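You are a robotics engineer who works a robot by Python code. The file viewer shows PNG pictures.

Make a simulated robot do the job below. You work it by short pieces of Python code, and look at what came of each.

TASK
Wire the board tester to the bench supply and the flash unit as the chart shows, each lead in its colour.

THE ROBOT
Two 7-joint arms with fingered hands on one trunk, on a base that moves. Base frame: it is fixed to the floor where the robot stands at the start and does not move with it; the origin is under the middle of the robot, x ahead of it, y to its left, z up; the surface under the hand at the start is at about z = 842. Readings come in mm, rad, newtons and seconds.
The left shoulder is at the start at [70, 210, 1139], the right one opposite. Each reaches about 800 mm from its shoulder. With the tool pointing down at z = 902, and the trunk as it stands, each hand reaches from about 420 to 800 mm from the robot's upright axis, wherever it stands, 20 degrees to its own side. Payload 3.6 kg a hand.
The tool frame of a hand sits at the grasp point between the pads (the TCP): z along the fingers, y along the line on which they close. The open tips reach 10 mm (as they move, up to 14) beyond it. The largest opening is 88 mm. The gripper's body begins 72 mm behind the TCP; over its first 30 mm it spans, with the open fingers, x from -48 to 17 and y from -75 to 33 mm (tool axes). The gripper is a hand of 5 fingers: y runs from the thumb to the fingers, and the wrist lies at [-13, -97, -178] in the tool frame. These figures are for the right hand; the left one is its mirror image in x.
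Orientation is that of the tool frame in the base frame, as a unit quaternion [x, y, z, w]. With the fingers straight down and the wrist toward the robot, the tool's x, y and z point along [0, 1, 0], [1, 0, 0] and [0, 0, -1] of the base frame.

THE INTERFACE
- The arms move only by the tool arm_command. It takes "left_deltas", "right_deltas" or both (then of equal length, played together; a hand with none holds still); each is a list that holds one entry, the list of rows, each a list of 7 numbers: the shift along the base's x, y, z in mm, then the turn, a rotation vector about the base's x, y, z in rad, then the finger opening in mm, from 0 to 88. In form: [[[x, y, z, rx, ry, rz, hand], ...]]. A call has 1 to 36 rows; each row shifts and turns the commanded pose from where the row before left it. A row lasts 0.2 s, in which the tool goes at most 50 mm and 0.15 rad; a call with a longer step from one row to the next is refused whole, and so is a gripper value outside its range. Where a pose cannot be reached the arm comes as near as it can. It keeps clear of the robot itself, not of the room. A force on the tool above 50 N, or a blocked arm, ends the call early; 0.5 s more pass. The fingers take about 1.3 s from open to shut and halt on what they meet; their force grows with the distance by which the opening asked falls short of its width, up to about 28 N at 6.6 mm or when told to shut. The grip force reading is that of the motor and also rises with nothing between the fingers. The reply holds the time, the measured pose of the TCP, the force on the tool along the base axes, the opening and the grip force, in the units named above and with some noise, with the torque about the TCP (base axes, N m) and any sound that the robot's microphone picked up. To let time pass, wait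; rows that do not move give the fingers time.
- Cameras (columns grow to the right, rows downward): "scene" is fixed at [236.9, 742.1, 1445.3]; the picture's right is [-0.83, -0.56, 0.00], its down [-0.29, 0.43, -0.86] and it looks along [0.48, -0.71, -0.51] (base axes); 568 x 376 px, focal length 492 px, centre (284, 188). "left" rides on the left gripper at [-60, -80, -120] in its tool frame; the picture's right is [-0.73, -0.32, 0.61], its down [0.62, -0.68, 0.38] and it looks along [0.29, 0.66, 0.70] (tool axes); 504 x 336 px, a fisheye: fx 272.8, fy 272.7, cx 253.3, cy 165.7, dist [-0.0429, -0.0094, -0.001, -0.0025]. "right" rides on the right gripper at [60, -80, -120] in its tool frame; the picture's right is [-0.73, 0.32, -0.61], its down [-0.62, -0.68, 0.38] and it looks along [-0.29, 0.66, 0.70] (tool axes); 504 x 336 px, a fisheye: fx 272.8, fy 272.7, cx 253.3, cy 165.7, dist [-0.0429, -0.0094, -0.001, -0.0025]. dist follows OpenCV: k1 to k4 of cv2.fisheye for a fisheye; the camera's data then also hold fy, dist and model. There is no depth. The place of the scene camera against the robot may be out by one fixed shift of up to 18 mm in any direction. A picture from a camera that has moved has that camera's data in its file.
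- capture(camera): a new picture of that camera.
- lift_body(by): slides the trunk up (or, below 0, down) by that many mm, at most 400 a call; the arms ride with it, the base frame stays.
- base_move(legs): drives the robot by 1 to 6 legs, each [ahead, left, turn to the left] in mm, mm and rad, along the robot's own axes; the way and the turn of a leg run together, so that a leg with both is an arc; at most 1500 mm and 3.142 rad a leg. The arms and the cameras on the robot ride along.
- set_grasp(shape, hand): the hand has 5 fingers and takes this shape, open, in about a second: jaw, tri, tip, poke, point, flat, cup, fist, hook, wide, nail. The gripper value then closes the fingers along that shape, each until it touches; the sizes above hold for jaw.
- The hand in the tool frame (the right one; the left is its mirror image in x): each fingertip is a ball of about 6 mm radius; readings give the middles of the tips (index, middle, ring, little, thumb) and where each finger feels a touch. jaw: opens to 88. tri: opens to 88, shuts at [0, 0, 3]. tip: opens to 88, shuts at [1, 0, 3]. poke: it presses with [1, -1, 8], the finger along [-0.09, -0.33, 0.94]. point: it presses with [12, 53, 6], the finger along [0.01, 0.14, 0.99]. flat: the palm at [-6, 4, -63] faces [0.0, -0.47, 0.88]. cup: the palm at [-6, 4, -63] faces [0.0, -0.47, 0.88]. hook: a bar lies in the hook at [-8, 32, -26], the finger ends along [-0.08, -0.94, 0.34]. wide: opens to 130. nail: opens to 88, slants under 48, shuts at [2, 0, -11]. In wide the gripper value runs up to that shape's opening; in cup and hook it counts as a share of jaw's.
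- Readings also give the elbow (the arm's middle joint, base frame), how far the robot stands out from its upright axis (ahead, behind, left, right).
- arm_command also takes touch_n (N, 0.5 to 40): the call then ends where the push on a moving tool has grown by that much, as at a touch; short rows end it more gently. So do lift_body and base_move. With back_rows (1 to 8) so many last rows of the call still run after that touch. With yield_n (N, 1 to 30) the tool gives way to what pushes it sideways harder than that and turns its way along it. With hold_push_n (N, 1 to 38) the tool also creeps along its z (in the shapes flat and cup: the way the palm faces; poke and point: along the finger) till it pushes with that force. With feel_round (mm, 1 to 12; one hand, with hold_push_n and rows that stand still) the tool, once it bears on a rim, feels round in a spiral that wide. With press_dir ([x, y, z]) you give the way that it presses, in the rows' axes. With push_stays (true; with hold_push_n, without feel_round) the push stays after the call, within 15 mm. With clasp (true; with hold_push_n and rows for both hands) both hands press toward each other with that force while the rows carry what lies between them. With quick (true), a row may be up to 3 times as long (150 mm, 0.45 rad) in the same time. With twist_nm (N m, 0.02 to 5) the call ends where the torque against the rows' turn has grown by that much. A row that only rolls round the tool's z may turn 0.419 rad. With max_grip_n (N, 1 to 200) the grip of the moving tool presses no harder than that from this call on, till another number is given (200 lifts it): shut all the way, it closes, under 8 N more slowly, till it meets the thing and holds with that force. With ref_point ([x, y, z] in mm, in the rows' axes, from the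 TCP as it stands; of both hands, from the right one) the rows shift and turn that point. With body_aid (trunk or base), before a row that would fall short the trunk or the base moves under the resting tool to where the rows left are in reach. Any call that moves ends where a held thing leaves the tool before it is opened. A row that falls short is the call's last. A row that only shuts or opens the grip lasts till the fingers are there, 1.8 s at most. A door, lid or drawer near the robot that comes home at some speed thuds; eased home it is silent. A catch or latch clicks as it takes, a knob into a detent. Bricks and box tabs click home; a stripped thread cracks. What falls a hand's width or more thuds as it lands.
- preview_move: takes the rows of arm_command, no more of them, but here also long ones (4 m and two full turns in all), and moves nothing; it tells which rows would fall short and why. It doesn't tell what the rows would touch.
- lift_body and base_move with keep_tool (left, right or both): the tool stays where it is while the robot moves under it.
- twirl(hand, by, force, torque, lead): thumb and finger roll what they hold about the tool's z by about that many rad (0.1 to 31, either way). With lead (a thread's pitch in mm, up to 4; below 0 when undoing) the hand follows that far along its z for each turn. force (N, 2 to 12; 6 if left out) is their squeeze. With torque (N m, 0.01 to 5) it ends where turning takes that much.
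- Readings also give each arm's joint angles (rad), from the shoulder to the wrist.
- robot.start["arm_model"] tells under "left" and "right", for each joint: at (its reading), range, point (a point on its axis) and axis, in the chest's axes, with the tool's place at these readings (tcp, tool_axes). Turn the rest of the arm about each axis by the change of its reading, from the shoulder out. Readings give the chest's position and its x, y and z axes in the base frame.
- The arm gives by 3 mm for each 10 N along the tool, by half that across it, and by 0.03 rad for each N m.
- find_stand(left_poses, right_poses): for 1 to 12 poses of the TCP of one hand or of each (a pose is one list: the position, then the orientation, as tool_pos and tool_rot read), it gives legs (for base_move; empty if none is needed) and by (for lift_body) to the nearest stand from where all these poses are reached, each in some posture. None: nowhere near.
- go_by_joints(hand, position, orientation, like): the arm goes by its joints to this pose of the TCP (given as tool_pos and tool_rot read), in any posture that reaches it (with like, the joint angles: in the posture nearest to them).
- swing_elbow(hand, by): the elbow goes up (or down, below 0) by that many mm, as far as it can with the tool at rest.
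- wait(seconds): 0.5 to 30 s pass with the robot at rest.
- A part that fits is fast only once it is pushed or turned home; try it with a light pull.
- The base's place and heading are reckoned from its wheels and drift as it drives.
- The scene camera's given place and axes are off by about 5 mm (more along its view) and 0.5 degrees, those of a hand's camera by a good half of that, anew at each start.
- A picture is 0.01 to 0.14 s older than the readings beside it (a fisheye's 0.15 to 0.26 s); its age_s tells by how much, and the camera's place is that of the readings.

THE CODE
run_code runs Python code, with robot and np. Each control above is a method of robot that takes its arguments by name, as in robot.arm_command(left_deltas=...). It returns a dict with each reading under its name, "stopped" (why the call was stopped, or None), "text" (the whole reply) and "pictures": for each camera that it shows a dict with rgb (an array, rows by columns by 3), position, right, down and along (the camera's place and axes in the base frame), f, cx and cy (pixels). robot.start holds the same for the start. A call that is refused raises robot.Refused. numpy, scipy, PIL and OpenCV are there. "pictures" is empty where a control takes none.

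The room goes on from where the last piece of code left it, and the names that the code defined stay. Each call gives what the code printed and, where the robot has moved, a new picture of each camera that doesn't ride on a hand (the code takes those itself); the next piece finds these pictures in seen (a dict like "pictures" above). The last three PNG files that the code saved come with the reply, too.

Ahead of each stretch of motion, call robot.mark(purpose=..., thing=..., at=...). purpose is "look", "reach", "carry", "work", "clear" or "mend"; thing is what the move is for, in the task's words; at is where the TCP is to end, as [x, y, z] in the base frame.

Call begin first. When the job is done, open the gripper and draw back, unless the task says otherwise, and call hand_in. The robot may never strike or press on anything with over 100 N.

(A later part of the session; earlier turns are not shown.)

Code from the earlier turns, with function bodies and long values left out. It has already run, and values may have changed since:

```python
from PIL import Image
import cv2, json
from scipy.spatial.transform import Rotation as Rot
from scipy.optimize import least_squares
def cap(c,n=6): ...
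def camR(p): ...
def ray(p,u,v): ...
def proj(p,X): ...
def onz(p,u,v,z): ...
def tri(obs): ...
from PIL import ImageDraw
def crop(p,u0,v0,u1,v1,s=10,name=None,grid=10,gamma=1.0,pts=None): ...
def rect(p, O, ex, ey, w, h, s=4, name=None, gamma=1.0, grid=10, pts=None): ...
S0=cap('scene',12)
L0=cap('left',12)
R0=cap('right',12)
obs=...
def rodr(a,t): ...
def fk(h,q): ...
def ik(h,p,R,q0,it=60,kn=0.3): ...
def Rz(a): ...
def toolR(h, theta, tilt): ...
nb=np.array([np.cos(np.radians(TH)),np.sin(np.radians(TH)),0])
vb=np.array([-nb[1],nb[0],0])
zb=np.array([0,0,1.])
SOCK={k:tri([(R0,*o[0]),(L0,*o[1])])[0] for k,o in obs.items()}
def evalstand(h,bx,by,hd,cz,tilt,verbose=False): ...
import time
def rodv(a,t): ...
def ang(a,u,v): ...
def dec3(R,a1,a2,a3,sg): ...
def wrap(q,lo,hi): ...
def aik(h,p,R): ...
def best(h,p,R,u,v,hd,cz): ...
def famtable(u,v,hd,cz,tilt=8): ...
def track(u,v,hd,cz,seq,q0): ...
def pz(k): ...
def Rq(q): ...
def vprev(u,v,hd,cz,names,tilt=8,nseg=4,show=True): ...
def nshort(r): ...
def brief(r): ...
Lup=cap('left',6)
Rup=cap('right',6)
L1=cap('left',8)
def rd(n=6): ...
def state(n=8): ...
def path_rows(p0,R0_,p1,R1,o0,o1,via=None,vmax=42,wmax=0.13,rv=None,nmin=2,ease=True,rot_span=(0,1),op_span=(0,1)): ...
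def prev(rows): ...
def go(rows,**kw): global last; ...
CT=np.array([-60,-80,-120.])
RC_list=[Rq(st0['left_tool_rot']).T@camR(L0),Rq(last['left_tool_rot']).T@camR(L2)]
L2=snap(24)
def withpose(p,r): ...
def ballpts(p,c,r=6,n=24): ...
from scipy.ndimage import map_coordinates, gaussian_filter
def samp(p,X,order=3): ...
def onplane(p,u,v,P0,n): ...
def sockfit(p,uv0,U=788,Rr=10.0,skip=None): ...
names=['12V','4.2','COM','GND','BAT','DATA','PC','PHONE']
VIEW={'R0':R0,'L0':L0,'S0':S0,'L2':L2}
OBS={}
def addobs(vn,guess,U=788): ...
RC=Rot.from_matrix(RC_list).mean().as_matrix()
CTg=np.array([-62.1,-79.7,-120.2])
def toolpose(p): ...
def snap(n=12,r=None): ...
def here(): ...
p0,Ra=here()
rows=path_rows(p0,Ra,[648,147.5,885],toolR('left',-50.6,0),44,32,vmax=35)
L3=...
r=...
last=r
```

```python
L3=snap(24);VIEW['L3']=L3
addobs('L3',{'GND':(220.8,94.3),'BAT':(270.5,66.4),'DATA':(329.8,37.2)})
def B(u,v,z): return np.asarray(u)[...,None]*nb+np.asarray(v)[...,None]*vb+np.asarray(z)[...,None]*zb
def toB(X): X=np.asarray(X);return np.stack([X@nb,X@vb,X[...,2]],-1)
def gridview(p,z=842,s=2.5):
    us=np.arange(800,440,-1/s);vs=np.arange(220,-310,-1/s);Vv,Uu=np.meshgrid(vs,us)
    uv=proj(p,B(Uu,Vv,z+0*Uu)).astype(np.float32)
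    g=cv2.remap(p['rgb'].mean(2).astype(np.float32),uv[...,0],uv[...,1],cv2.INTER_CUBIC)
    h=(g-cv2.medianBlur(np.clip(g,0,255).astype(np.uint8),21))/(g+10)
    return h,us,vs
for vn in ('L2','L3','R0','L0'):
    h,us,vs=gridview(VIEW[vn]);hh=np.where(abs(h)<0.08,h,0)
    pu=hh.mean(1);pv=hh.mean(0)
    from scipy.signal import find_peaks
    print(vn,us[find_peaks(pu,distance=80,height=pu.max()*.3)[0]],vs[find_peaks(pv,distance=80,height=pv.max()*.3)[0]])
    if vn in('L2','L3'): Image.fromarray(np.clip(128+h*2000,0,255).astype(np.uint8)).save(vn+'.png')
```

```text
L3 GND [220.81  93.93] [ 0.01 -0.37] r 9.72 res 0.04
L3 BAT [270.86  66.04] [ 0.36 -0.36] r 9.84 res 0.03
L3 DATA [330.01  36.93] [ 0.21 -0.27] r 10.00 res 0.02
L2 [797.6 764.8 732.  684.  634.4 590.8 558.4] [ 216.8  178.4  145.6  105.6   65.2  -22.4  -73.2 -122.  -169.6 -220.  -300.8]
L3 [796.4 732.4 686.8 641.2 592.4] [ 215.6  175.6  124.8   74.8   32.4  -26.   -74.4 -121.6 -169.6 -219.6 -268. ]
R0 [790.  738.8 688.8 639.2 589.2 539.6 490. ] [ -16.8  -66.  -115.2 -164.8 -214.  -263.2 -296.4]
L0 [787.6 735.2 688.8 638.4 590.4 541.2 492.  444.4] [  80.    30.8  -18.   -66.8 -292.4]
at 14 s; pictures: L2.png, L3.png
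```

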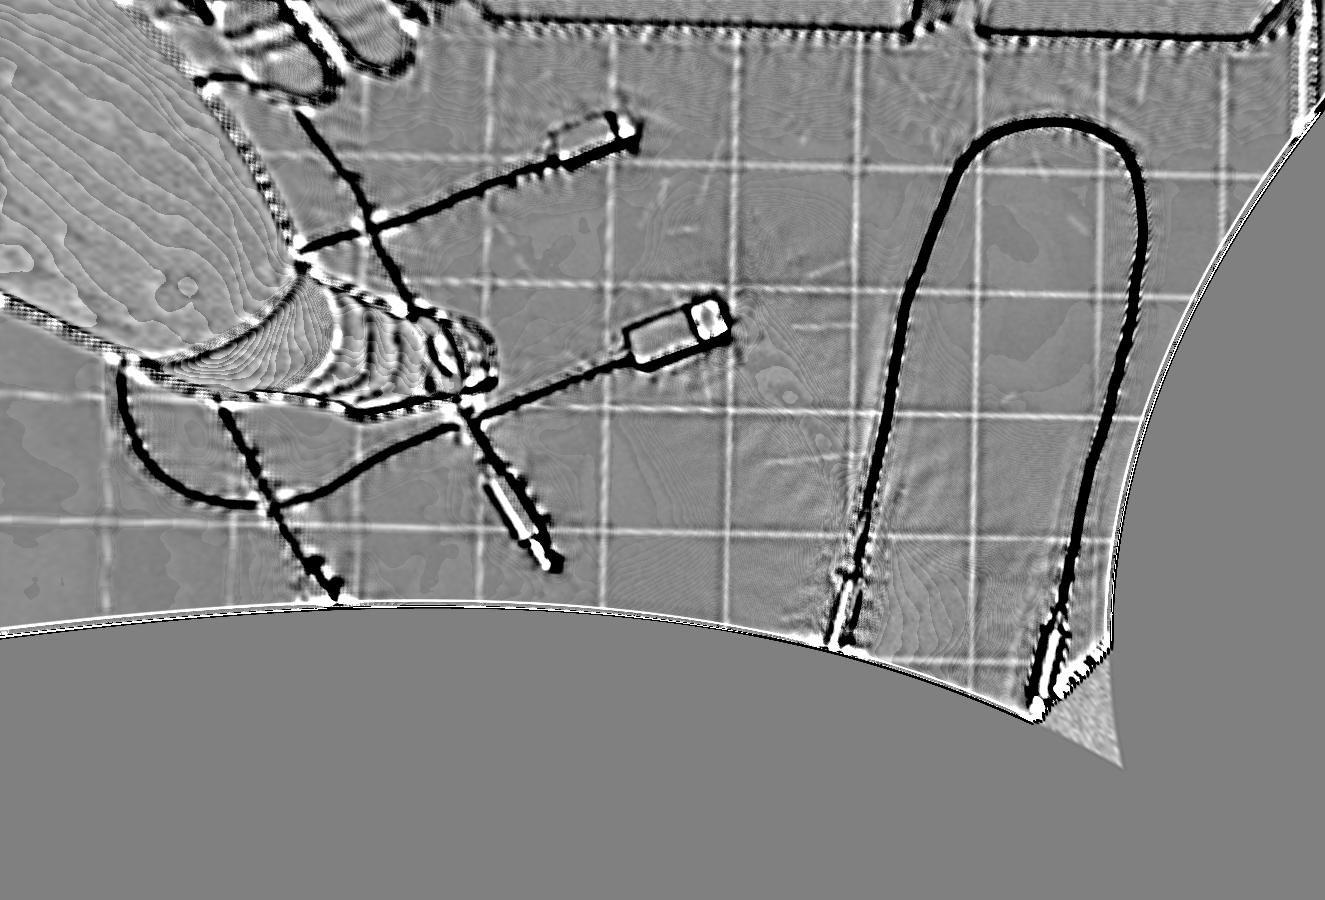

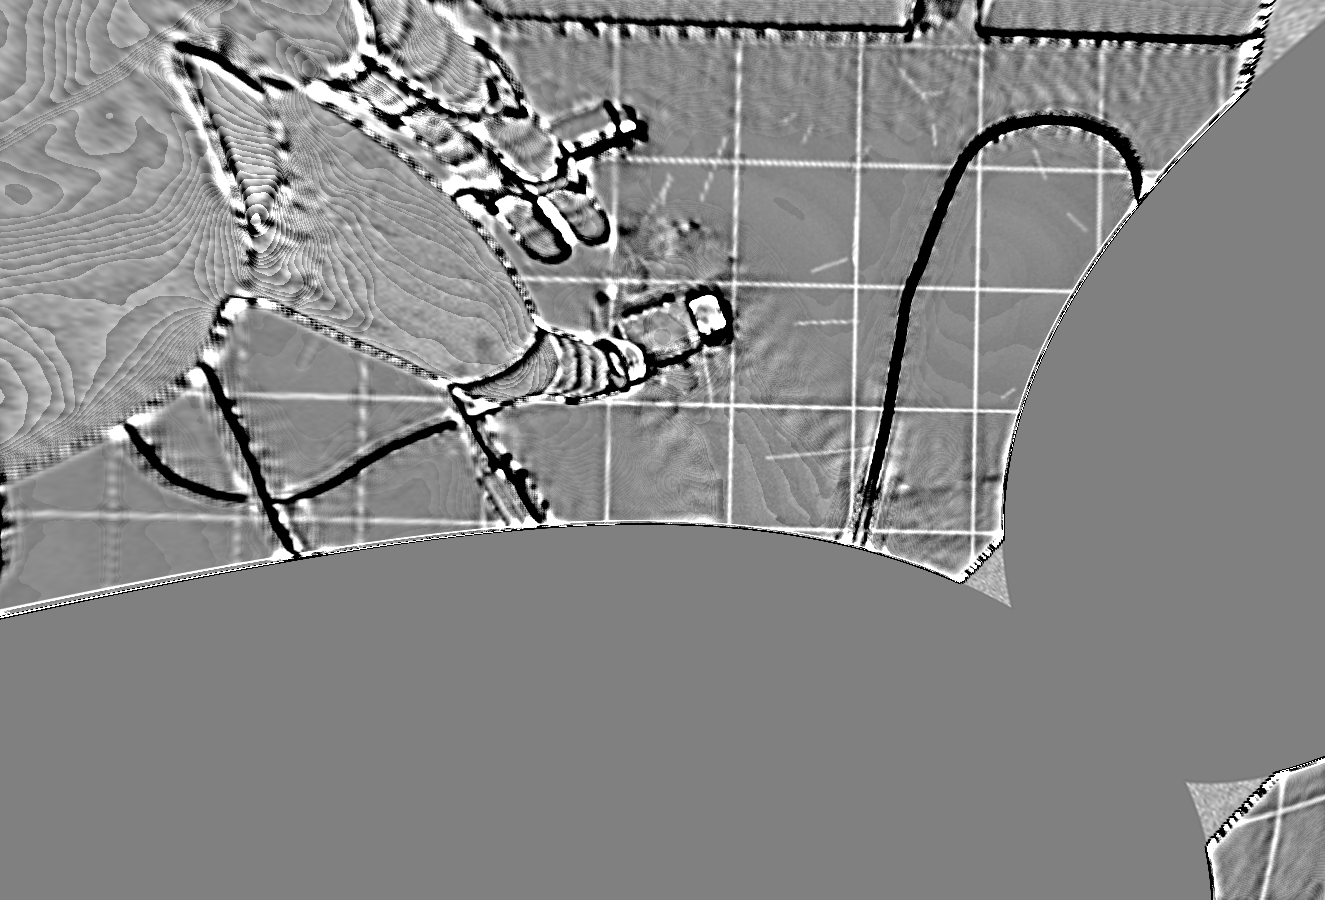

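```python
def withcam(p,pos,R):
    q=dict(p);q['position']=np.array(pos);q['right'],q['down'],q['along']=R.T;return q
def rays(p,uv):
    uv=np.atleast_2d(uv);x=(uv[:,0]-p['cx'])/p['f'];y=(uv[:,1]-p['cy'])/p.get('fy',p['f'])
    if p.get('model')=='fisheye':
        rd_=np.hypot(x,y);th=rd_.copy();k=p['dist']
        for i in range(12):
            th-=(th*(1+k[0]*th**2+k[1]*th**4+k[2]*th**6+k[3]*th**8)-rd_)/(1+3*k[0]*th**2+5*k[1]*th**4+7*k[2]*th**6+9*k[3]*th**8)
        s=np.sin(th)/np.maximum(rd_,1e-9);return np.c_[x*s,y*s,np.cos(th)]
    d=np.c_[x,y,np.ones_like(x)];return d/np.linalg.norm(d,axis=1)[:,None]
G=dict(g=np.array([49.3,49.3]),post=np.r_[B(686.,-72.,842.),np.radians(15.7)],pre=np.r_[B(688.8,-66.,842.),np.radians(16.8)])
def M2b(X,T=None):
    T=G['post'] if T is None else T;return np.asarray(X)@Rz(T[3]).T+T[:3]
def b2M(X,T=None):
    T=G['post'] if T is None else T;return (np.asarray(X)-T[:3])@Rz(T[3])
PRE={'L0','R0','Lup','Rup','S0'}
POSE={};LINES={}
def initpose(vn):
    p=VIEW[vn];T=G['pre'] if vn in PRE else G['post'];POSE[vn]=(b2M(p['position'],T),Rz(T[3]).T@camR(p))
def mv(vn): return withcam(VIEW[vn],*POSE[vn])
def getlines(vn,W=4.0):
    p=mv(vn);g=G['g'];img=np.ascontiguousarray(p['rgb']).astype(np.float32);H,Wd=img.shape[:2];out=[]
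    off=np.arange(-W-3,W+3.01,.25);al=np.arange(-4,4.01,1.)
    for ax,idx,rng in ((0,range(-4,2),np.arange(-205,290,8.)),(1,range(-4,6),np.arange(-220,88,8.))):
        for i in idx:
            X=np.zeros((len(rng),len(off),len(al),3));X[...,ax]=i*g[ax]+off[None,:,None];X[...,1-ax]=rng[:,None,None]+al
            uv=proj(p,X).astype(np.float32)
            inside=((uv[...,0]>2)&(uv[...,0]<Wd-3)&(uv[...,1]>2)&(uv[...,1]<H-3)).all((1,2))&(((X[:,0,0]-p['position'])@p['along'])>30)
            A=cv2.remap(img,uv[...,0].reshape(len(rng),-1),uv[...,1].reshape(len(rng),-1),cv2.INTER_CUBIC).reshape(*uv.shape[:3],3)
            for j in np.where(inside)[0]:
                a=A[j];gr=a.mean(2);m=gr.mean()
                if m<70 or abs(a[...,0]-a[...,2]).max()>.16*m or gr.min()<.82*m or gr.max()>1.2*m: continue
                pr=gr.mean(1);pr=pr/np.polyval(np.polyfit(off,pr,1),off)-1
                ps=gaussian_filter(pr,3)-gaussian_filter(pr,10);k=ps.argmax()
                if abs(off[k])>W or ps[k]<0.005: continue
                d=.5*(ps[k-1]-ps[k+1])/(ps[k-1]-2*ps[k]+ps[k+1])
                Y=np.zeros(3);Y[ax]=i*g[ax]+off[k]+d*.25;Y[1-ax]=rng[j];e=np.zeros(3);e[ax]=1;e2=np.zeros(3);e2[1-ax]=1
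                q=proj(p,Y);t=proj(p,Y+e2)-q;t/=np.linalg.norm(t);dn=proj(p,Y+e)-q
                out.append((ax,i,q[0],q[1],abs(dn[0]*t[1]-dn[1]*t[0])))
    out=np.array(out).reshape(-1,5);LINES[vn]=(out,rays(p,out[:,2:4]) if len(out) else np.zeros((0,3)));return len(out)
def lineres(vn,pos,R,g):
    o,d=LINES[vn]
    if not len(o): return np.zeros(0)
    D=d@R.T;X=pos+D*(-pos[2]/D[:,2])[:,None];ax=o[:,0].astype(int)
    return (X[np.arange(len(o)),ax]-o[:,1]*g[ax])*o[:,4]
SM={k:b2M(SOCK[k],G['pre']) for k in names}
CAL=dict(eL=np.zeros(6),mL=np.zeros(6),eR=np.zeros(6),eS=np.zeros(6))
RV=lambda v:Rot.from_rotvec(v).as_matrix()
LG=lambda R:Rot.from_matrix(R).as_rotvec()
def BA(vs,verbose=True):
    x0=np.r_[G['g'],G['post'],G['pre'],np.concatenate([CAL[k] for k in('eL','mL','eR','eS')]),np.concatenate([SM[k] for k in names]),np.zeros(6*len(vs))]
    base={vn:POSE[vn] for vn in vs};gR={vn:camR(VIEW[vn]) for vn in vs}
    ob={vn:[k for k in names if (vn,k) in OBS] for vn in vs};orr={vn:rays(VIEW[vn],np.array([OBS[vn,k] for k in ob[vn]])) if ob[vn] else None for vn in vs}
    def un(x):
        ps={vn:(base[vn][0]+x[58+6*i:61+6*i],RV(x[61+6*i:64+6*i]/200)@base[vn][1]) for i,vn in enumerate(vs)}
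        return x[:2],x[2:6],x[6:10],x[10:34].reshape(4,6),x[34:58].reshape(8,3),ps
    def f(x,parts=False):
        g,post,pre,c,S,ps=un(x);r=[];info={}
        for vn in vs:
            pos,R=ps[vn];p=VIEW[vn];T=pre if vn in PRE else post
            lr=lineres(vn,pos,R,g);z=lr/.35;r.append(np.sign(z)*np.sqrt(np.log1p(z*z))*.6);sr=np.zeros(0)
            if ob[vn]:
                d=(S[[names.index(k) for k in ob[vn]]]-pos)@R;d/=np.linalg.norm(d,axis=1)[:,None];sr=((d-orr[vn])*p['f']).ravel();z=sr/.3;r.append(np.sign(z)*np.sqrt(np.log1p(z*z))*2.5)
            pb=M2b(pos,T);Rb=Rz(T[3])@R;e=c[{'L':0,'R':2,'S':3}[vn[0]]]
            e1=Rb.T@(p['position']-pb)-e[:3];e2=LG(Rb.T@gR[vn])-e[3:]/200
            r.append(e1/1.0);r.append(e2/.002);e3=e4=np.zeros(3)
            if 'tp' in p:
                tR=Rb@RV(c[1,3:]/200).T@RC.T;tp=pb-tR@(CT+c[1,:3]);e3=p['tp']-tp;e4=LG(p['tR']@tR.T);r.append(e3/1.0);r.append(e4/.003)
            info[vn]=(len(lr),np.median(abs(lr)) if len(lr) else 0,abs(sr).max() if len(sr) else 0,e1,np.degrees(e2),e3)
        r+= [c[0,:3]/2,c[0,3:]/200/.004,c[1,:3]/1.5,c[1,3:]/200/.004,c[2,:3]/2,c[2,3:]/200/.004,c[3,:3]/15,c[3,3:]/200/.009,(pre[:3]-post[:3])/[15,15,.3],[(pre[3]-post[3])/.02],(S[:,2]-S[:,2].mean())/.3,(S[:,0]-S[:,0].mean())/.4,[(g[0]-g[1])/.5]]
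        return info if parts else np.concatenate(r)
    s=least_squares(f,x0,x_scale=np.r_[1,1,1,1,1,.005,1,1,1,.005,np.ones(len(x0)-10)],max_nfev=25)
    g,post,pre,c,S,ps=un(s.x);G.update(g=g,post=post,pre=pre);POSE.update(ps)
    for i,k in enumerate(('eL','mL','eR','eS')): CAL[k]=c[i]
    for i,k in enumerate(names): SM[k]=S[i]
    if verbose:
        for vn,i in f(s.x,True).items(): print(vn,i[0],'%.2f %.2f'%i[1:3],*i[3:])
        print(g,post[:3],np.degrees(post[3]),pre[:3],np.degrees(pre[3]));print(c);print(S)
vs=['L0','R0','L2','L3','Lup','Rup','S0']
for vn in vs: initpose(vn);LINES[vn]=(np.zeros((0,5)),np.zeros((0,3)))
print([getlines(vn) for vn in vs[:4]])
t0=time.time();BA(vs,False);print([getlines(vn,2) for vn in vs]);BA(vs);print(time.time()-t0)
```

```text
[537, 403, 219, 122]
[554, 423, 244, 138, 561, 477, 564]
L0 554 0.07 0.05 [ 0.72 -0.88 -0.32] [-0.    0.04  0.06] [-0.16  0.39 -0.02]
R0 423 0.06 0.07 [ 0.05  0.36 -0.7 ] [ 0.01 -0.04 -0.01] [0. 0. 0.]
L2 244 0.07 0.04 [ 0.11  0.62 -0.85] [-0.03 -0.08  0.02] [-1.    0.6   1.21]
L3 138 0.06 0.03 [-0.37 -0.28  0.73] [-0.01  0.05  0.02] [ 1.42 -0.77 -1.5 ]
Lup 561 0.10 0.06 [-0.32  0.31  0.51] [-0.01 -0.08 -0.04] [0. 0. 0.]
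Rup 477 0.10 0.09 [-0.11 -0.49  0.26] [0.02 0.02 0.07] [0. 0. 0.]
S0 564 0.05 0.05 [ 0.01 -0.05  0.01] [ 0.02  0.01 -0.01] [0. 0. 0.]
[49.48 49.3 ] [678.88 128.06 840.21] 15.57709873829775 [679.69 132.13 840.23] 16.295983029394723
[[  0.59  -0.9    0.23  -0.72  -0.91   0.8 ]
 [  0.02  -0.06  -0.72   0.6    0.96  -0.71]
 [ -0.24  -0.51  -1.75   0.31  -0.29   0.77]
 [  1.57 -10.97   1.46   1.4    0.62  -0.89]]
[[ 101.48  264.67   41.87]
 [ 101.44  209.68   41.81]
 [ 101.4   154.67   41.9 ]
 [ 101.35   69.77   41.92]
 [ 101.38   14.8    41.87]
 [ 101.36  -40.1    41.83]
 [ 101.42 -124.2    41.74]
 [ 101.19 -176.06   41.92]]
9.220653772354126
at 14 s; pictures: none, as the robot has not moved
```

```python
def box_edges(x0,x1,w,h):
    c=np.array([[x,y,z] for x in (x0,x1) for y in (-w/2,w/2) for z in (-h/2,h/2)])
    return [(c[i],c[j]) for i in range(8) for j in range(i+1,8) if bin(i^j).count('1')==1]
def wire(p,O,R,edges,box,s=14,gamma=.55,name=None,extra=None):
    im=crop(p,*box,s,gamma=gamma);d=ImageDraw.Draw(im)
    for a,b in edges:
        uv=(proj(p,O+np.array([a,b])@R.T)-box[:2]+.5)*s;d.line(uv.ravel().tolist(),fill='lime')
    if name: im.save(name)
    return im
def side(*ims,name='a.png'):
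    im=Image.new('RGB',(sum(i.width for i in ims),max(i.height for i in ims)));x=0
    for i in ims: im.paste(i,(x,0));x+=i.width
    im.save(name)
def rectM(vn,c,w,s=14,gamma=.55): return rect(mv(vn),[c[0]+w/2,c[1]+w/2,c[2]],[0,-1,0],[-1,0,0],w,w,s,gamma=gamma,grid=5)
c=b2M([650,146,848]);print(c);c=np.array([-20,20,8.])
side(rectM('L2',c,50),rectM('L3',c,50),name='a.png')
side(rectM('R0',c,50),rectM('S0',c,50,gamma=.9),name='b.png')
c=np.array([60,55,6.5])
side(rectM('L2',c,50),rectM('L3',c,50),name='c.png')
```

```text
[-23.    25.04   7.79]
at 14 s; pictures: a.png, b.png, c.png
```

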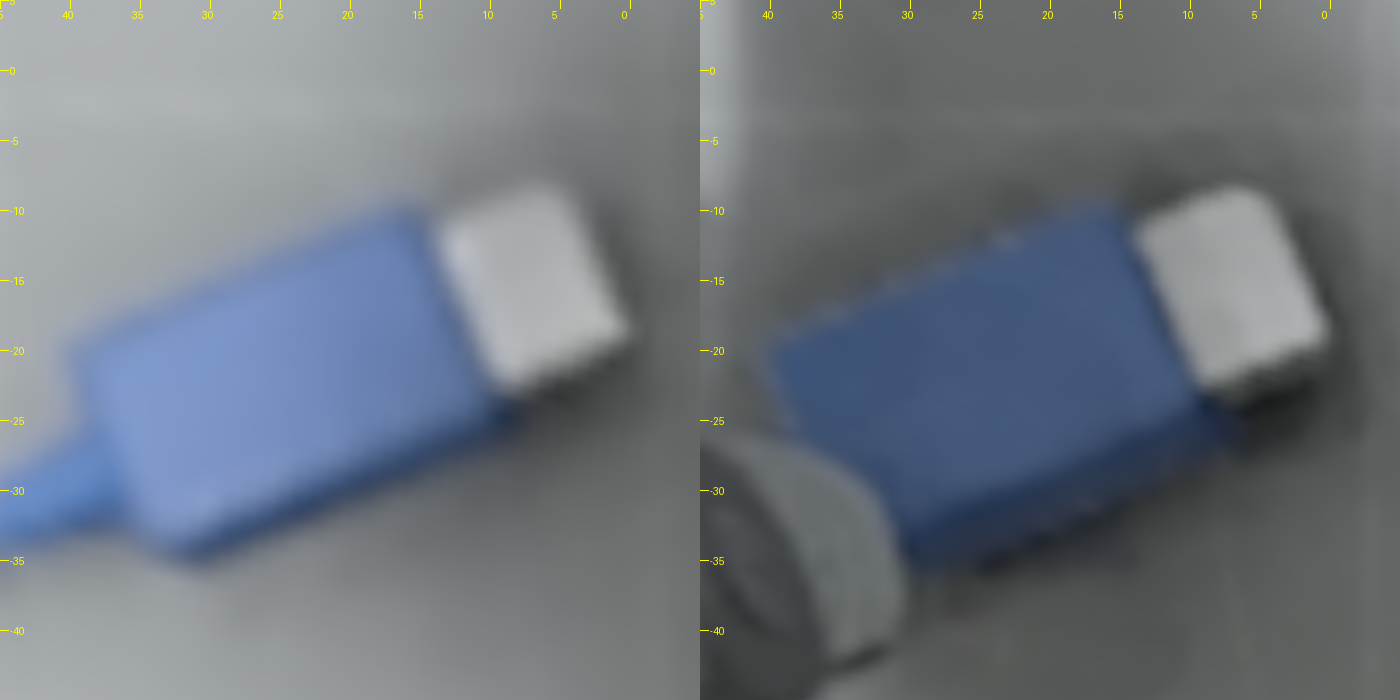

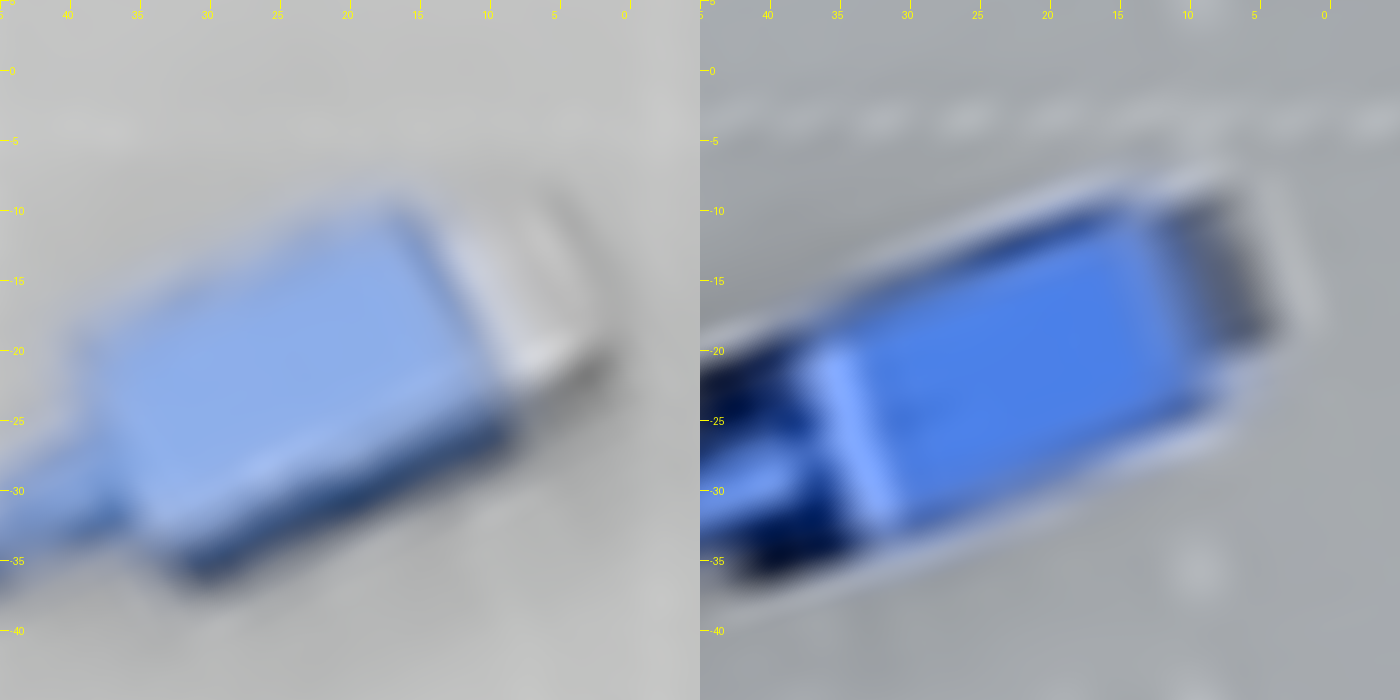

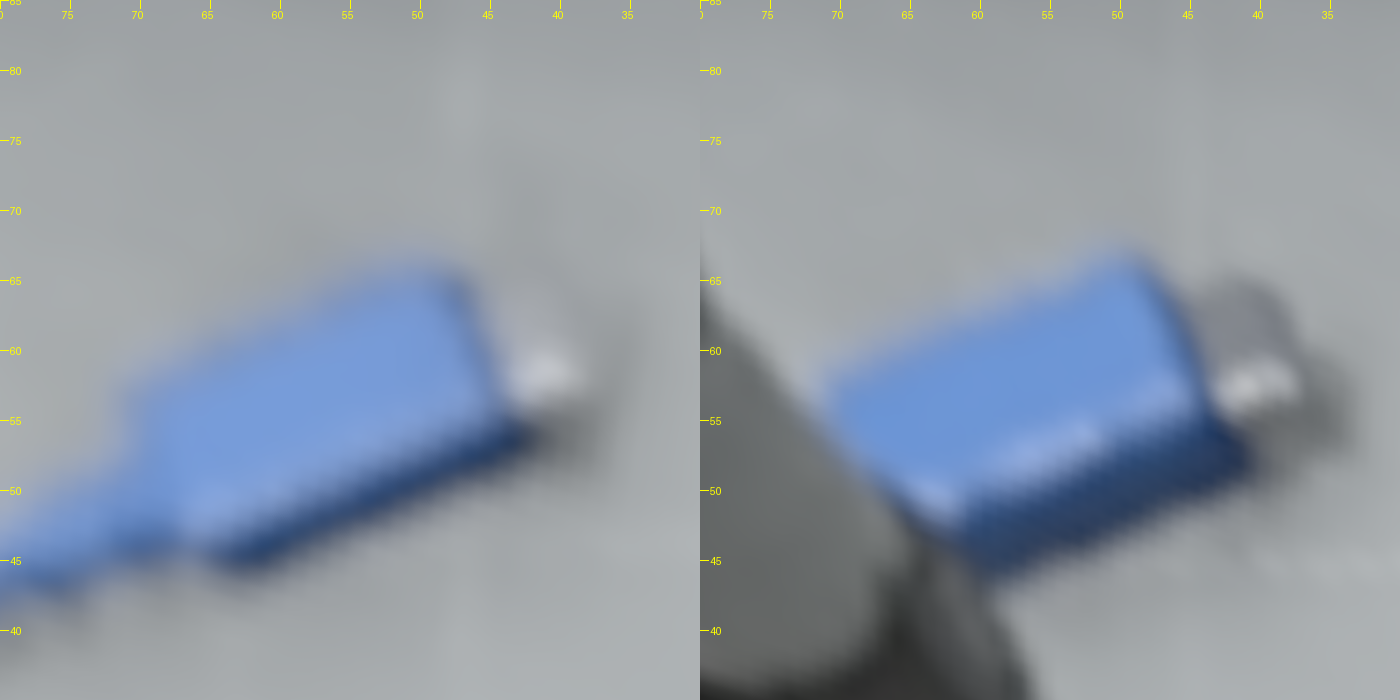

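```python
def sd_box(P,x0,x1,w,h,r):
    q=np.stack([abs(P[:,0]-(x0+x1)/2)-(x1-x0)/2+r,abs(P[:,1])-w/2+r,abs(P[:,2])-h/2+r],1)
    return np.linalg.norm(np.maximum(q,0),axis=1)+np.minimum(q.max(1),0)-r
def sd_cyl(P,x0,x1,ra,rb,r):
    rr=ra+(rb-ra)*np.clip((P[:,0]-x0)/(x1-x0),0,1)
    q=np.stack([abs(P[:,0]-(x0+x1)/2)-(x1-x0)/2+r,np.hypot(P[:,1],P[:,2])-rr+r],1)
    return np.linalg.norm(np.maximum(q,0),axis=1)+np.minimum(q.max(1),0)-r
def sdf(P,m):
    if m['kind']=='flat':
        return np.stack([sd_box(P,-m['Lb'],0,m['w'],m['h'],m['r']),sd_box(P,-2,m['Lt'],m['wt'],m['ht'],m['rt']),sd_cyl(P,-m['Lb']-16,-m['Lb']+2,1.7,3.2,.3)],1)
    return np.stack([sd_cyl(P,-m['Lb'],0,m['w']/2,m['w']/2,m['r']),sd_cyl(P,-2,m['Lt'],m['wt']/2,m['wt']/2,m['rt']),sd_cyl(P,-m['Lb']-16,-m['Lb']+2,1.7,3.6,.3)],1)
SS=3
class Patch:
    def __init__(s,p,O,R,m,xr=None,pad=4,mask=None,sig=0.8):
        xr=xr or (-m['Lb']-3,m['Lt']);hw=m['w']/2;hh=m.get('h',m['w'])/2
        c=np.array([[x,y,z] for x in xr for y in(-hw,hw) for z in(-hh,hh)]);uv=proj(p,O+c@R.T)
        s.box=b=np.r_[np.floor(uv.min(0))-pad-3,np.ceil(uv.max(0))+pad+4].astype(int);s.p=p;s.sig=sig
        s.img=p['rgb'][b[1]:b[3],b[0]:b[2]].astype(float);H,W=s.img.shape[:2]
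        U,V=np.meshgrid(b[0]+(np.arange(W*SS)+.5)/SS-.5,b[1]+(np.arange(H*SS)+.5)/SS-.5);s.d=rays(p,np.c_[U.ravel(),V.ravel()])@camR(p).T
        mk=np.zeros((H,W),np.uint8);cv2.fillConvexPoly(mk,cv2.convexHull(np.round(uv-b[:2]).astype(np.int32)),1)
        s.mk=cv2.dilate(mk,cv2.getStructuringElement(cv2.MORPH_ELLIPSE,(2*pad+1,2*pad+1)))>0
        if mask is not None: s.mk&=~mask[b[1]:b[3],b[0]:b[2]]
        s.act=np.kron(cv2.dilate(s.mk.astype(np.uint8),np.ones((7,7),np.uint8)),np.ones((SS,SS)))>0
        X,Y=np.meshgrid(np.linspace(-1,1,W),np.linspace(-1,1,H));s.poly=[1+0*X,X,Y,X*X,X*Y,Y*Y]
    def render(s,O,R,m,onmat=True):
        H,W=s.img.shape[:2];a=s.act.ravel();o=(s.p['position']-O)@R;d=s.d[a]@R;D=np.linalg.norm(o)
        t=np.full(len(d),D-50.);dm=np.full(len(d),99.);tm=t.copy();live=np.arange(len(d))
        for i in range(60):
            f=sdf(o+d[live]*t[live,None],m).min(1);bt=f<dm[live];dm[live[bt]]=f[bt];tm[live[bt]]=t[live[bt]]
            t[live]+=np.maximum(f,.12 if i>6 else 0);live=live[(f>.01)&(t[live]<D+50)]
            if not len(live):break
        px=D/s.p['f']/SS;cov=np.clip(1-dm/px,0,1);cov[dm<.012]=1;h=cov>0;Pp=o+d[h]*tm[h,None];part=sdf(Pp,m).argmin(1)
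        n=np.stack([sdf(Pp+e*.1,m).min(1)-sdf(Pp-e*.1,m).min(1) for e in np.eye(3)],1);n/=np.linalg.norm(n,axis=1)[:,None]+1e-9
        chans=[]
        def full(v,sel=None):
            z=np.zeros(len(d));z[h if sel is None else sel]=v;F=np.zeros(a.shape);F[a]=z
            return cv2.GaussianBlur(F.reshape(H*SS,W*SS),(0,0),s.sig*SS).reshape(H,SS,W,SS).mean((1,3))
        for k in range(3):
            c=cov[h]*(part==k)
            for b in ([1,n[:,0],n[:,1],n[:,2],n[:,1]**2,n[:,0]**2,n[:,1]*n[:,2],Pp[:,0]/20] if k<2 else [1,n[:,1],n[:,2]]): chans.append(full(c*b))
        cv=full(cov[h]);chans+=[(1-cv)*q for q in s.poly]
        if onmat:
            dw=s.d[a];Xm=s.p['position']+dw*(-s.p['position'][2]/dw[:,2])[:,None];f=np.maximum(sdf((Xm-O)@R,m).min(1),0);al=np.ones(len(d),bool)
            chans+=[full((1-cov)*np.exp(-f/2.),al),full((1-cov)*np.exp(-f/6.),al)]
        A=np.stack([c[s.mk] for c in chans],1);y=s.img[s.mk];co=np.linalg.solve(A.T@A+1e-3*np.eye(A.shape[1]),A.T@y)
        s.fit=s.img.copy()*.5;s.fit[s.mk]=A@co;return (A@co-y).ravel()
    def show(s,sc=8,gamma=.6):
        f=lambda a:cv2.resize((255*(np.clip(a,0,255)/255)**gamma).astype(np.uint8),None,fx=sc,fy=sc,interpolation=cv2.INTER_CUBIC)
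        return Image.fromarray(np.vstack([f(s.img),f(s.fit)]))
def gn(f,x0,h,it=6,verbose=False):
    x=np.array(x0,float);h=np.array(h,float);r=f(x);lam=1e-3
    for k in range(it):
        J=np.stack([(f(x+h*e)-f(x-h*e))/2 for e in np.eye(len(x))],1);w=1/(1+(r/(2.5*np.median(abs(r))*1.5+1e-6))**2)**.5
        Hh=J.T@(J*w[:,None]);dx=-np.linalg.solve(Hh+lam*np.diag(np.diag(Hh))+1e-6*np.eye(len(x)),J.T@(r*w));dx=np.clip(dx*1.2,-5,5)
        x=x+dx*h;r=f(x)
        if verbose: print(k,x,np.sqrt((r**2).mean()))
        if abs(dx).max()<.08: break
    return x,np.sqrt((r**2).mean())
def fingermask(p,poly):
    mk=np.zeros(p['rgb'].shape[:2],np.uint8)
    for q in poly: cv2.fillPoly(mk,[np.round(q).astype(np.int32)],1)
    return mk>0
MA=dict(kind='flat',Lb=26,w=16,h=8.5,r=1.2,Lt=9.5,wt=12,ht=4.5,rt=.5)
O=np.array([-17.5,12.,4.25]);yaw=np.radians(-66)
mk3=fingermask(L3,[[(262,235),(278,235),(288,241),(289,262),(262,270)]])
pa=[Patch(mv('L3'),O,Rz(yaw),MA,mask=mk3),Patch(mv('L2'),O,Rz(yaw),MA),Patch(mv('R0'),O,Rz(yaw),MA,pad=3),Patch(mv('L0'),O,Rz(yaw),MA,pad=3),Patch(mv('S0'),O,Rz(yaw),MA,pad=3,sig=.45)]
def f(x):
    m=dict(MA,Lb=x[3],w=x[4],h=x[5],Lt=x[6],wt=x[7]);return np.concatenate([q.render(np.array([x[0],x[1],x[5]/2]),Rz(x[2]),m)*w for q,w in zip(pa,[1.5,1,1,1,.4])])
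t0=time.time();x,e=gn(f,[O[0],O[1],yaw,26,16,8.5,9.5,12],[.25,.25,.015,.3,.3,.3,.3,.3],it=5,verbose=True);print(time.time()-t0,np.degrees(x[2]))
side(*[q.show() for q in pa]);xA=x
```

```text
0 [-17.24  11.96  -1.16  26.79  16.08   8.53   9.38  12.36] 5.68717608765395
1 [-17.04  12.06  -1.16  27.17  16.12   8.62   9.39  12.71] 5.26573834384181
2 [-16.94  12.01  -1.16  27.35  16.08   8.94   9.28  13.01] 5.147950391226728
3 [-16.81  12.01  -1.16  27.4   16.11   9.11   9.19  13.27] 5.127906747538542
4 [-16.78  12.03  -1.16  27.41  16.14   9.05   9.22  13.23] 5.144818252599917
39.73109555244446 -66.67190167841218
at 14 s; pictures: a.png
```

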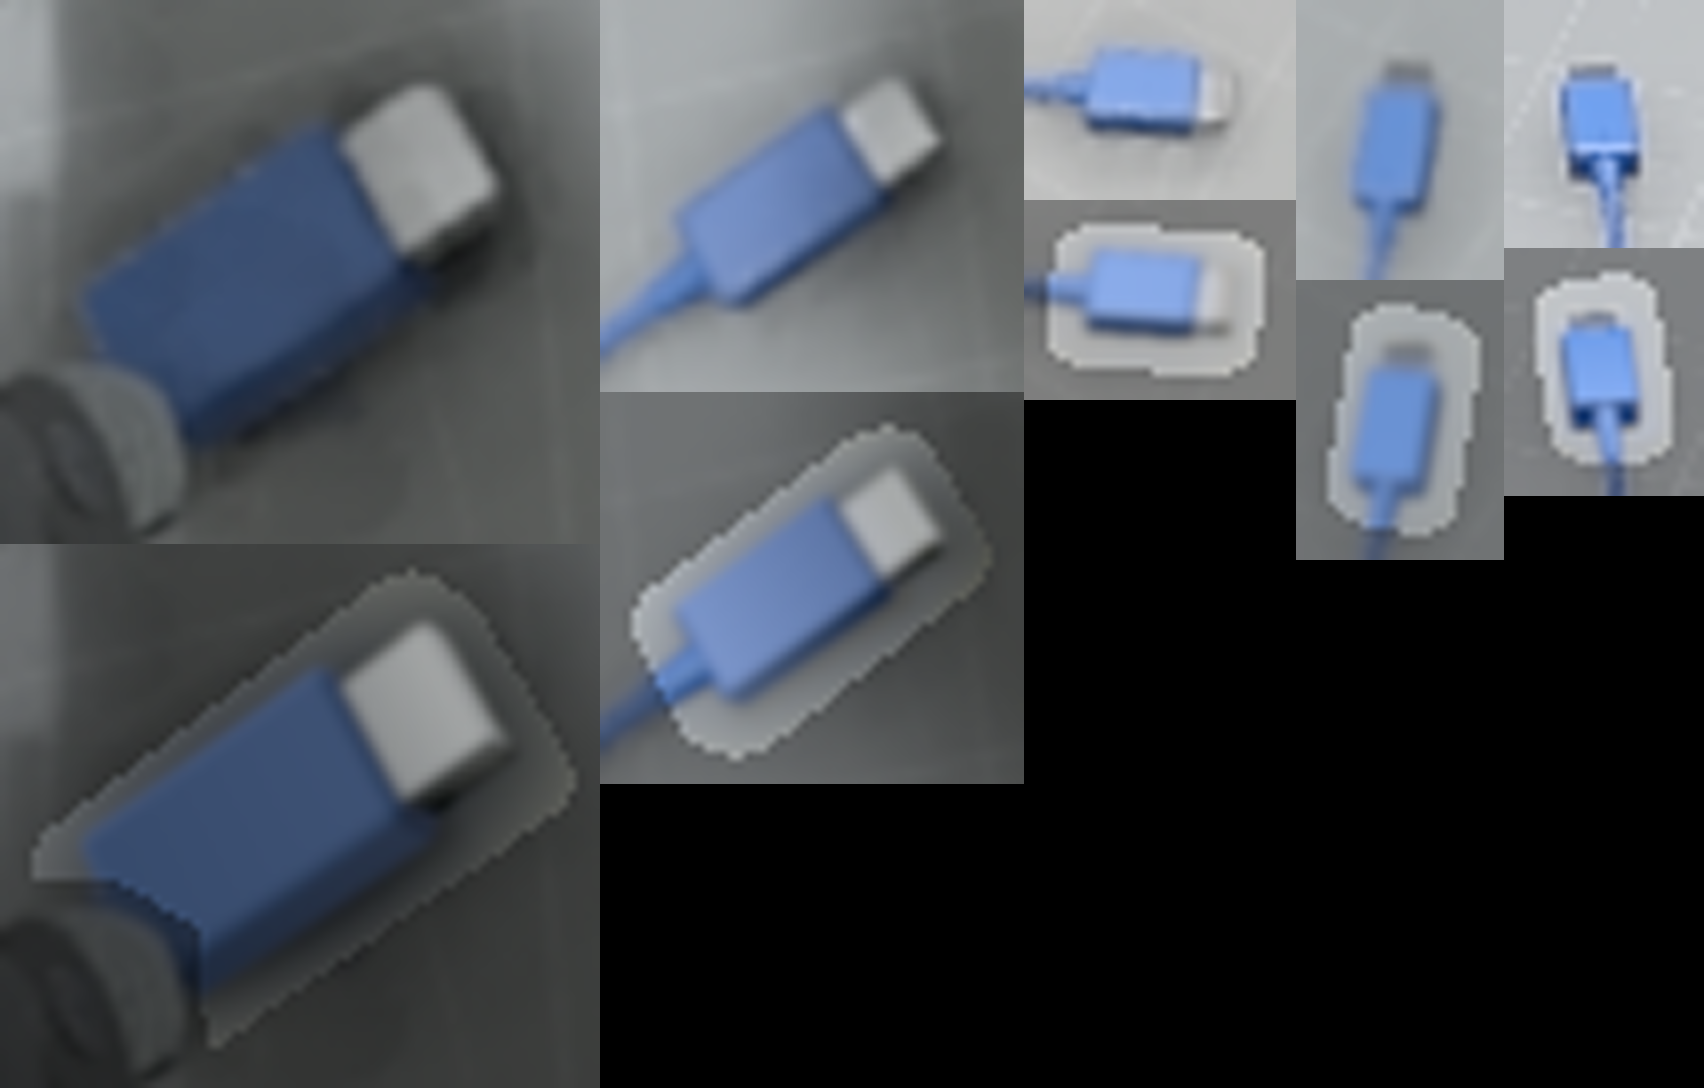

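```python
MA.update(Lb=27.2,w=16.1,h=9.0,Lt=9.3,wt=12.8)
MC=dict(kind='flat',Lb=23,w=12,h=7.5,r=1.5,Lt=6.3,wt=8.4,ht=2.8,rt=1.)
O=np.array([60.,46.5,3.75]);yaw=np.radians(-66)
mk3=fingermask(L3,[[(225,140),(240,148),(250,158),(258,162),(262,175),(225,175)]])
pa=[Patch(mv('L3'),O,Rz(yaw),MC,mask=mk3),Patch(mv('L2'),O,Rz(yaw),MC),Patch(mv('R0'),O,Rz(yaw),MC,pad=3),Patch(mv('L0'),O,Rz(yaw),MC,pad=3),Patch(mv('S0'),O,Rz(yaw),MC,pad=3,sig=.45)]
def f(x):
    m=dict(MC,Lb=x[3],w=x[4],h=x[5],Lt=x[6]);return np.concatenate([q.render(np.array([x[0],x[1],x[5]/2]),Rz(x[2]),m)*w for q,w in zip(pa,[1.5,1,1,1,.4])])
x,e=gn(f,[O[0],O[1],yaw,23,12,7.5,6.3],[.25,.25,.015,.3,.3,.3,.3],it=6,verbose=True);print(np.degrees(x[2]))
side(*[q.show(10) for q in pa]);xC=x
```

```text
0 [60.44 45.91 -1.16 24.5  11.65  7.46  5.67] 7.957730772657368
1 [60.69 45.36 -1.17 25.32 11.16  7.84  5.45] 7.160850397899389
2 [60.87 45.23 -1.17 25.56 11.11  7.89  5.64] 6.97078219934909
3 [60.95 45.26 -1.17 25.58 11.15  7.84  5.88] 6.934933008198
4 [60.99 45.29 -1.17 25.59 11.15  7.8   6.  ] 6.922384216421766
5 [61.02 45.31 -1.17 25.57 11.15  7.76  6.04] 6.923717002887799
-66.89199251234064
at 14 s; pictures: a.png
```

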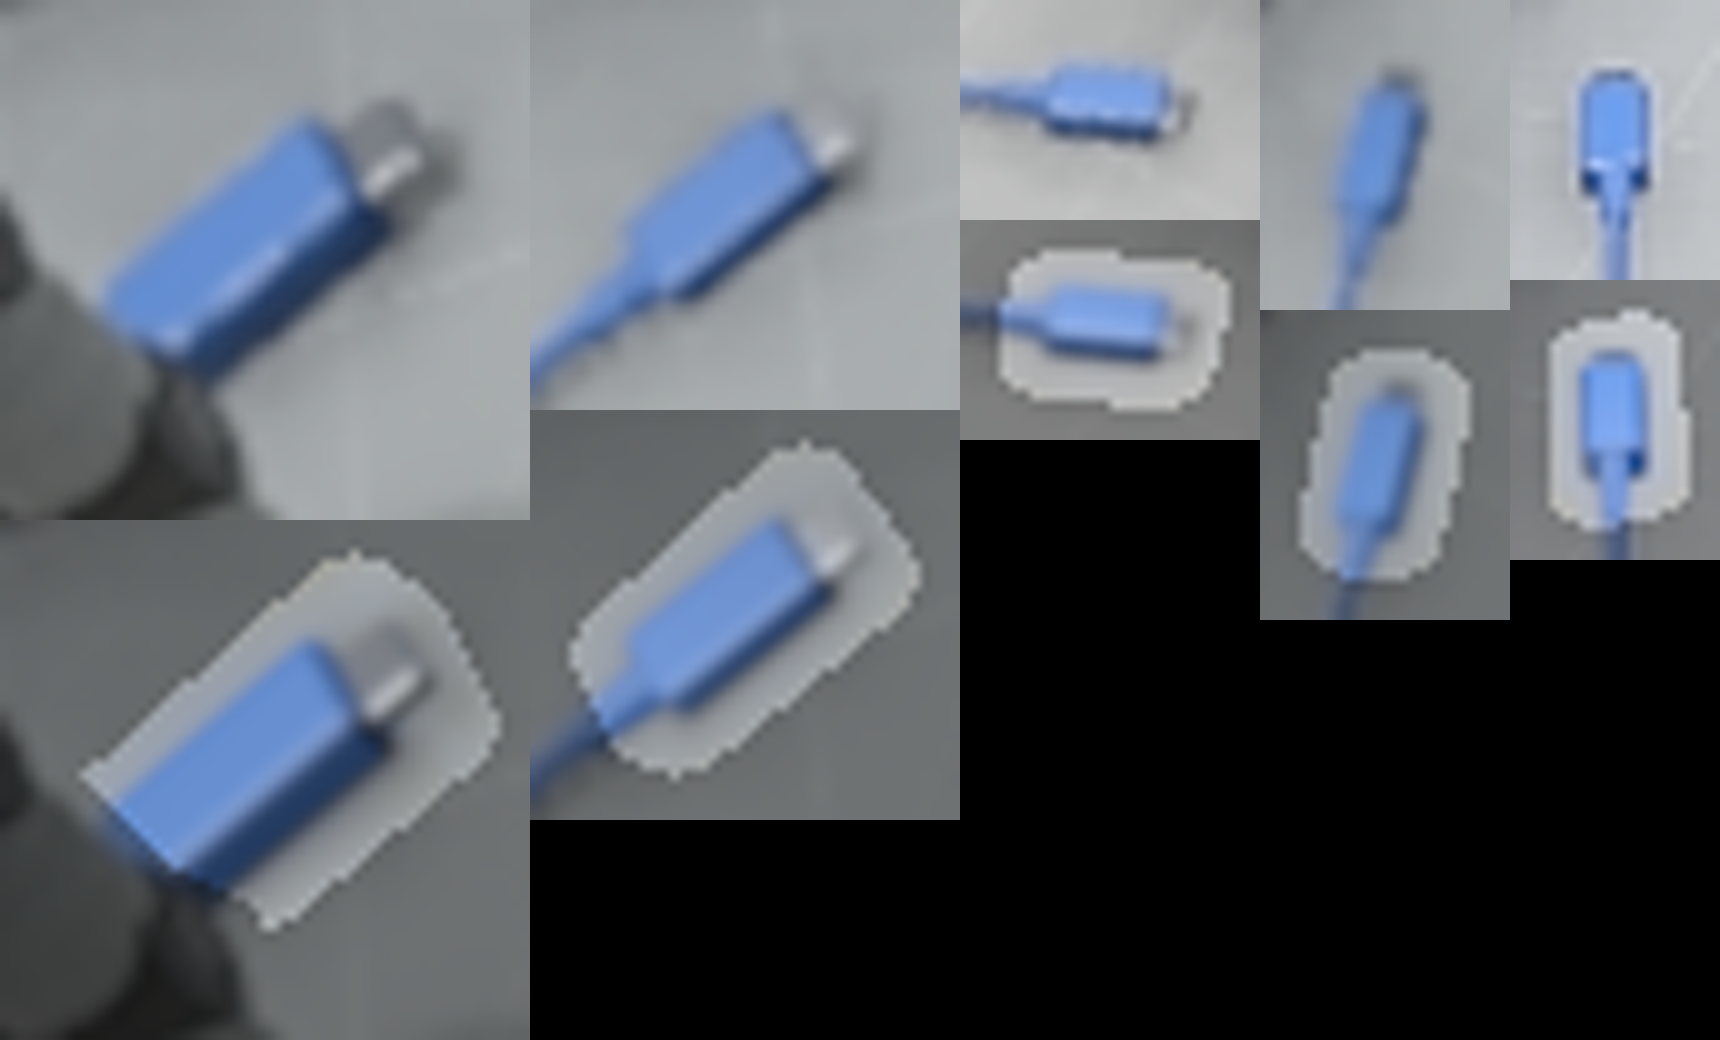

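```python
MC.update(Lb=25.5,w=11.2,h=7.9,Lt=6.0)
def toolM(vn):
    pos,R=POSE[vn];c=CAL['mL'];tR=R@RV(c[3:]/200).T@RC.T;return pos-tR@(CT+c[:3]),tR
def showtips(vn,box=(215,160,335,280),s=8,name=None):
    tp,tR=toolM(vn);p=mv(vn);pts=np.vstack([ballpts(p,tp+tR@p['tips'][i]) for i in (0,1,4)]);return crop(p,*box,s,name,gamma=.55,pts=pts)
side(showtips('L3',(220,160,300,280)),showtips('L2',(220,160,300,280)))
tp,tR=toolM('L3');print(tp,tR)
Rg=toolR('left',np.degrees(xA[2]),0);pg=np.array([xA[0],xA[1],9.5])+Rz(xA[2])@[-16,0,0];print(pg,pg-tp,np.degrees(LG(Rg@tR.T)))
RM=lambda:Rz(G['post'][3])
def tobase(rows):
    rows=np.array(rows,float).reshape(-1,7).copy();rows[:,:3]=rows[:,:3]@RM().T;rows[:,3:6]=rows[:,3:6]@RM().T;return rows
Ri=toolR('left',0,0);pi_=SM['PHONE']+[-42,0,5]
r1=path_rows(tp,tR,pg,Rg,32,26);r2=path_rows(pg,Rg,pi_,Ri,0,0,via=[pg+[0,0,70],pi_+[-40,0,20]]);r3=path_rows(pi_,Ri,pi_+[30,0,0],Ri,0,0)
print(len(r2));prev(tobase(np.vstack([r1,r2,r3])))
```

```text
[-23.41  26.26  44.99] [[-0.4   0.92  0.  ]
 [ 0.92  0.4  -0.  ]
 [-0.    0.   -1.  ]]
[-23.12  26.72   9.5 ] [  0.29   0.46 -35.49] [ 0.1   0.27 -0.36]
12
preview: every row is in reach
at 14 s; pictures: scene, a.png
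```

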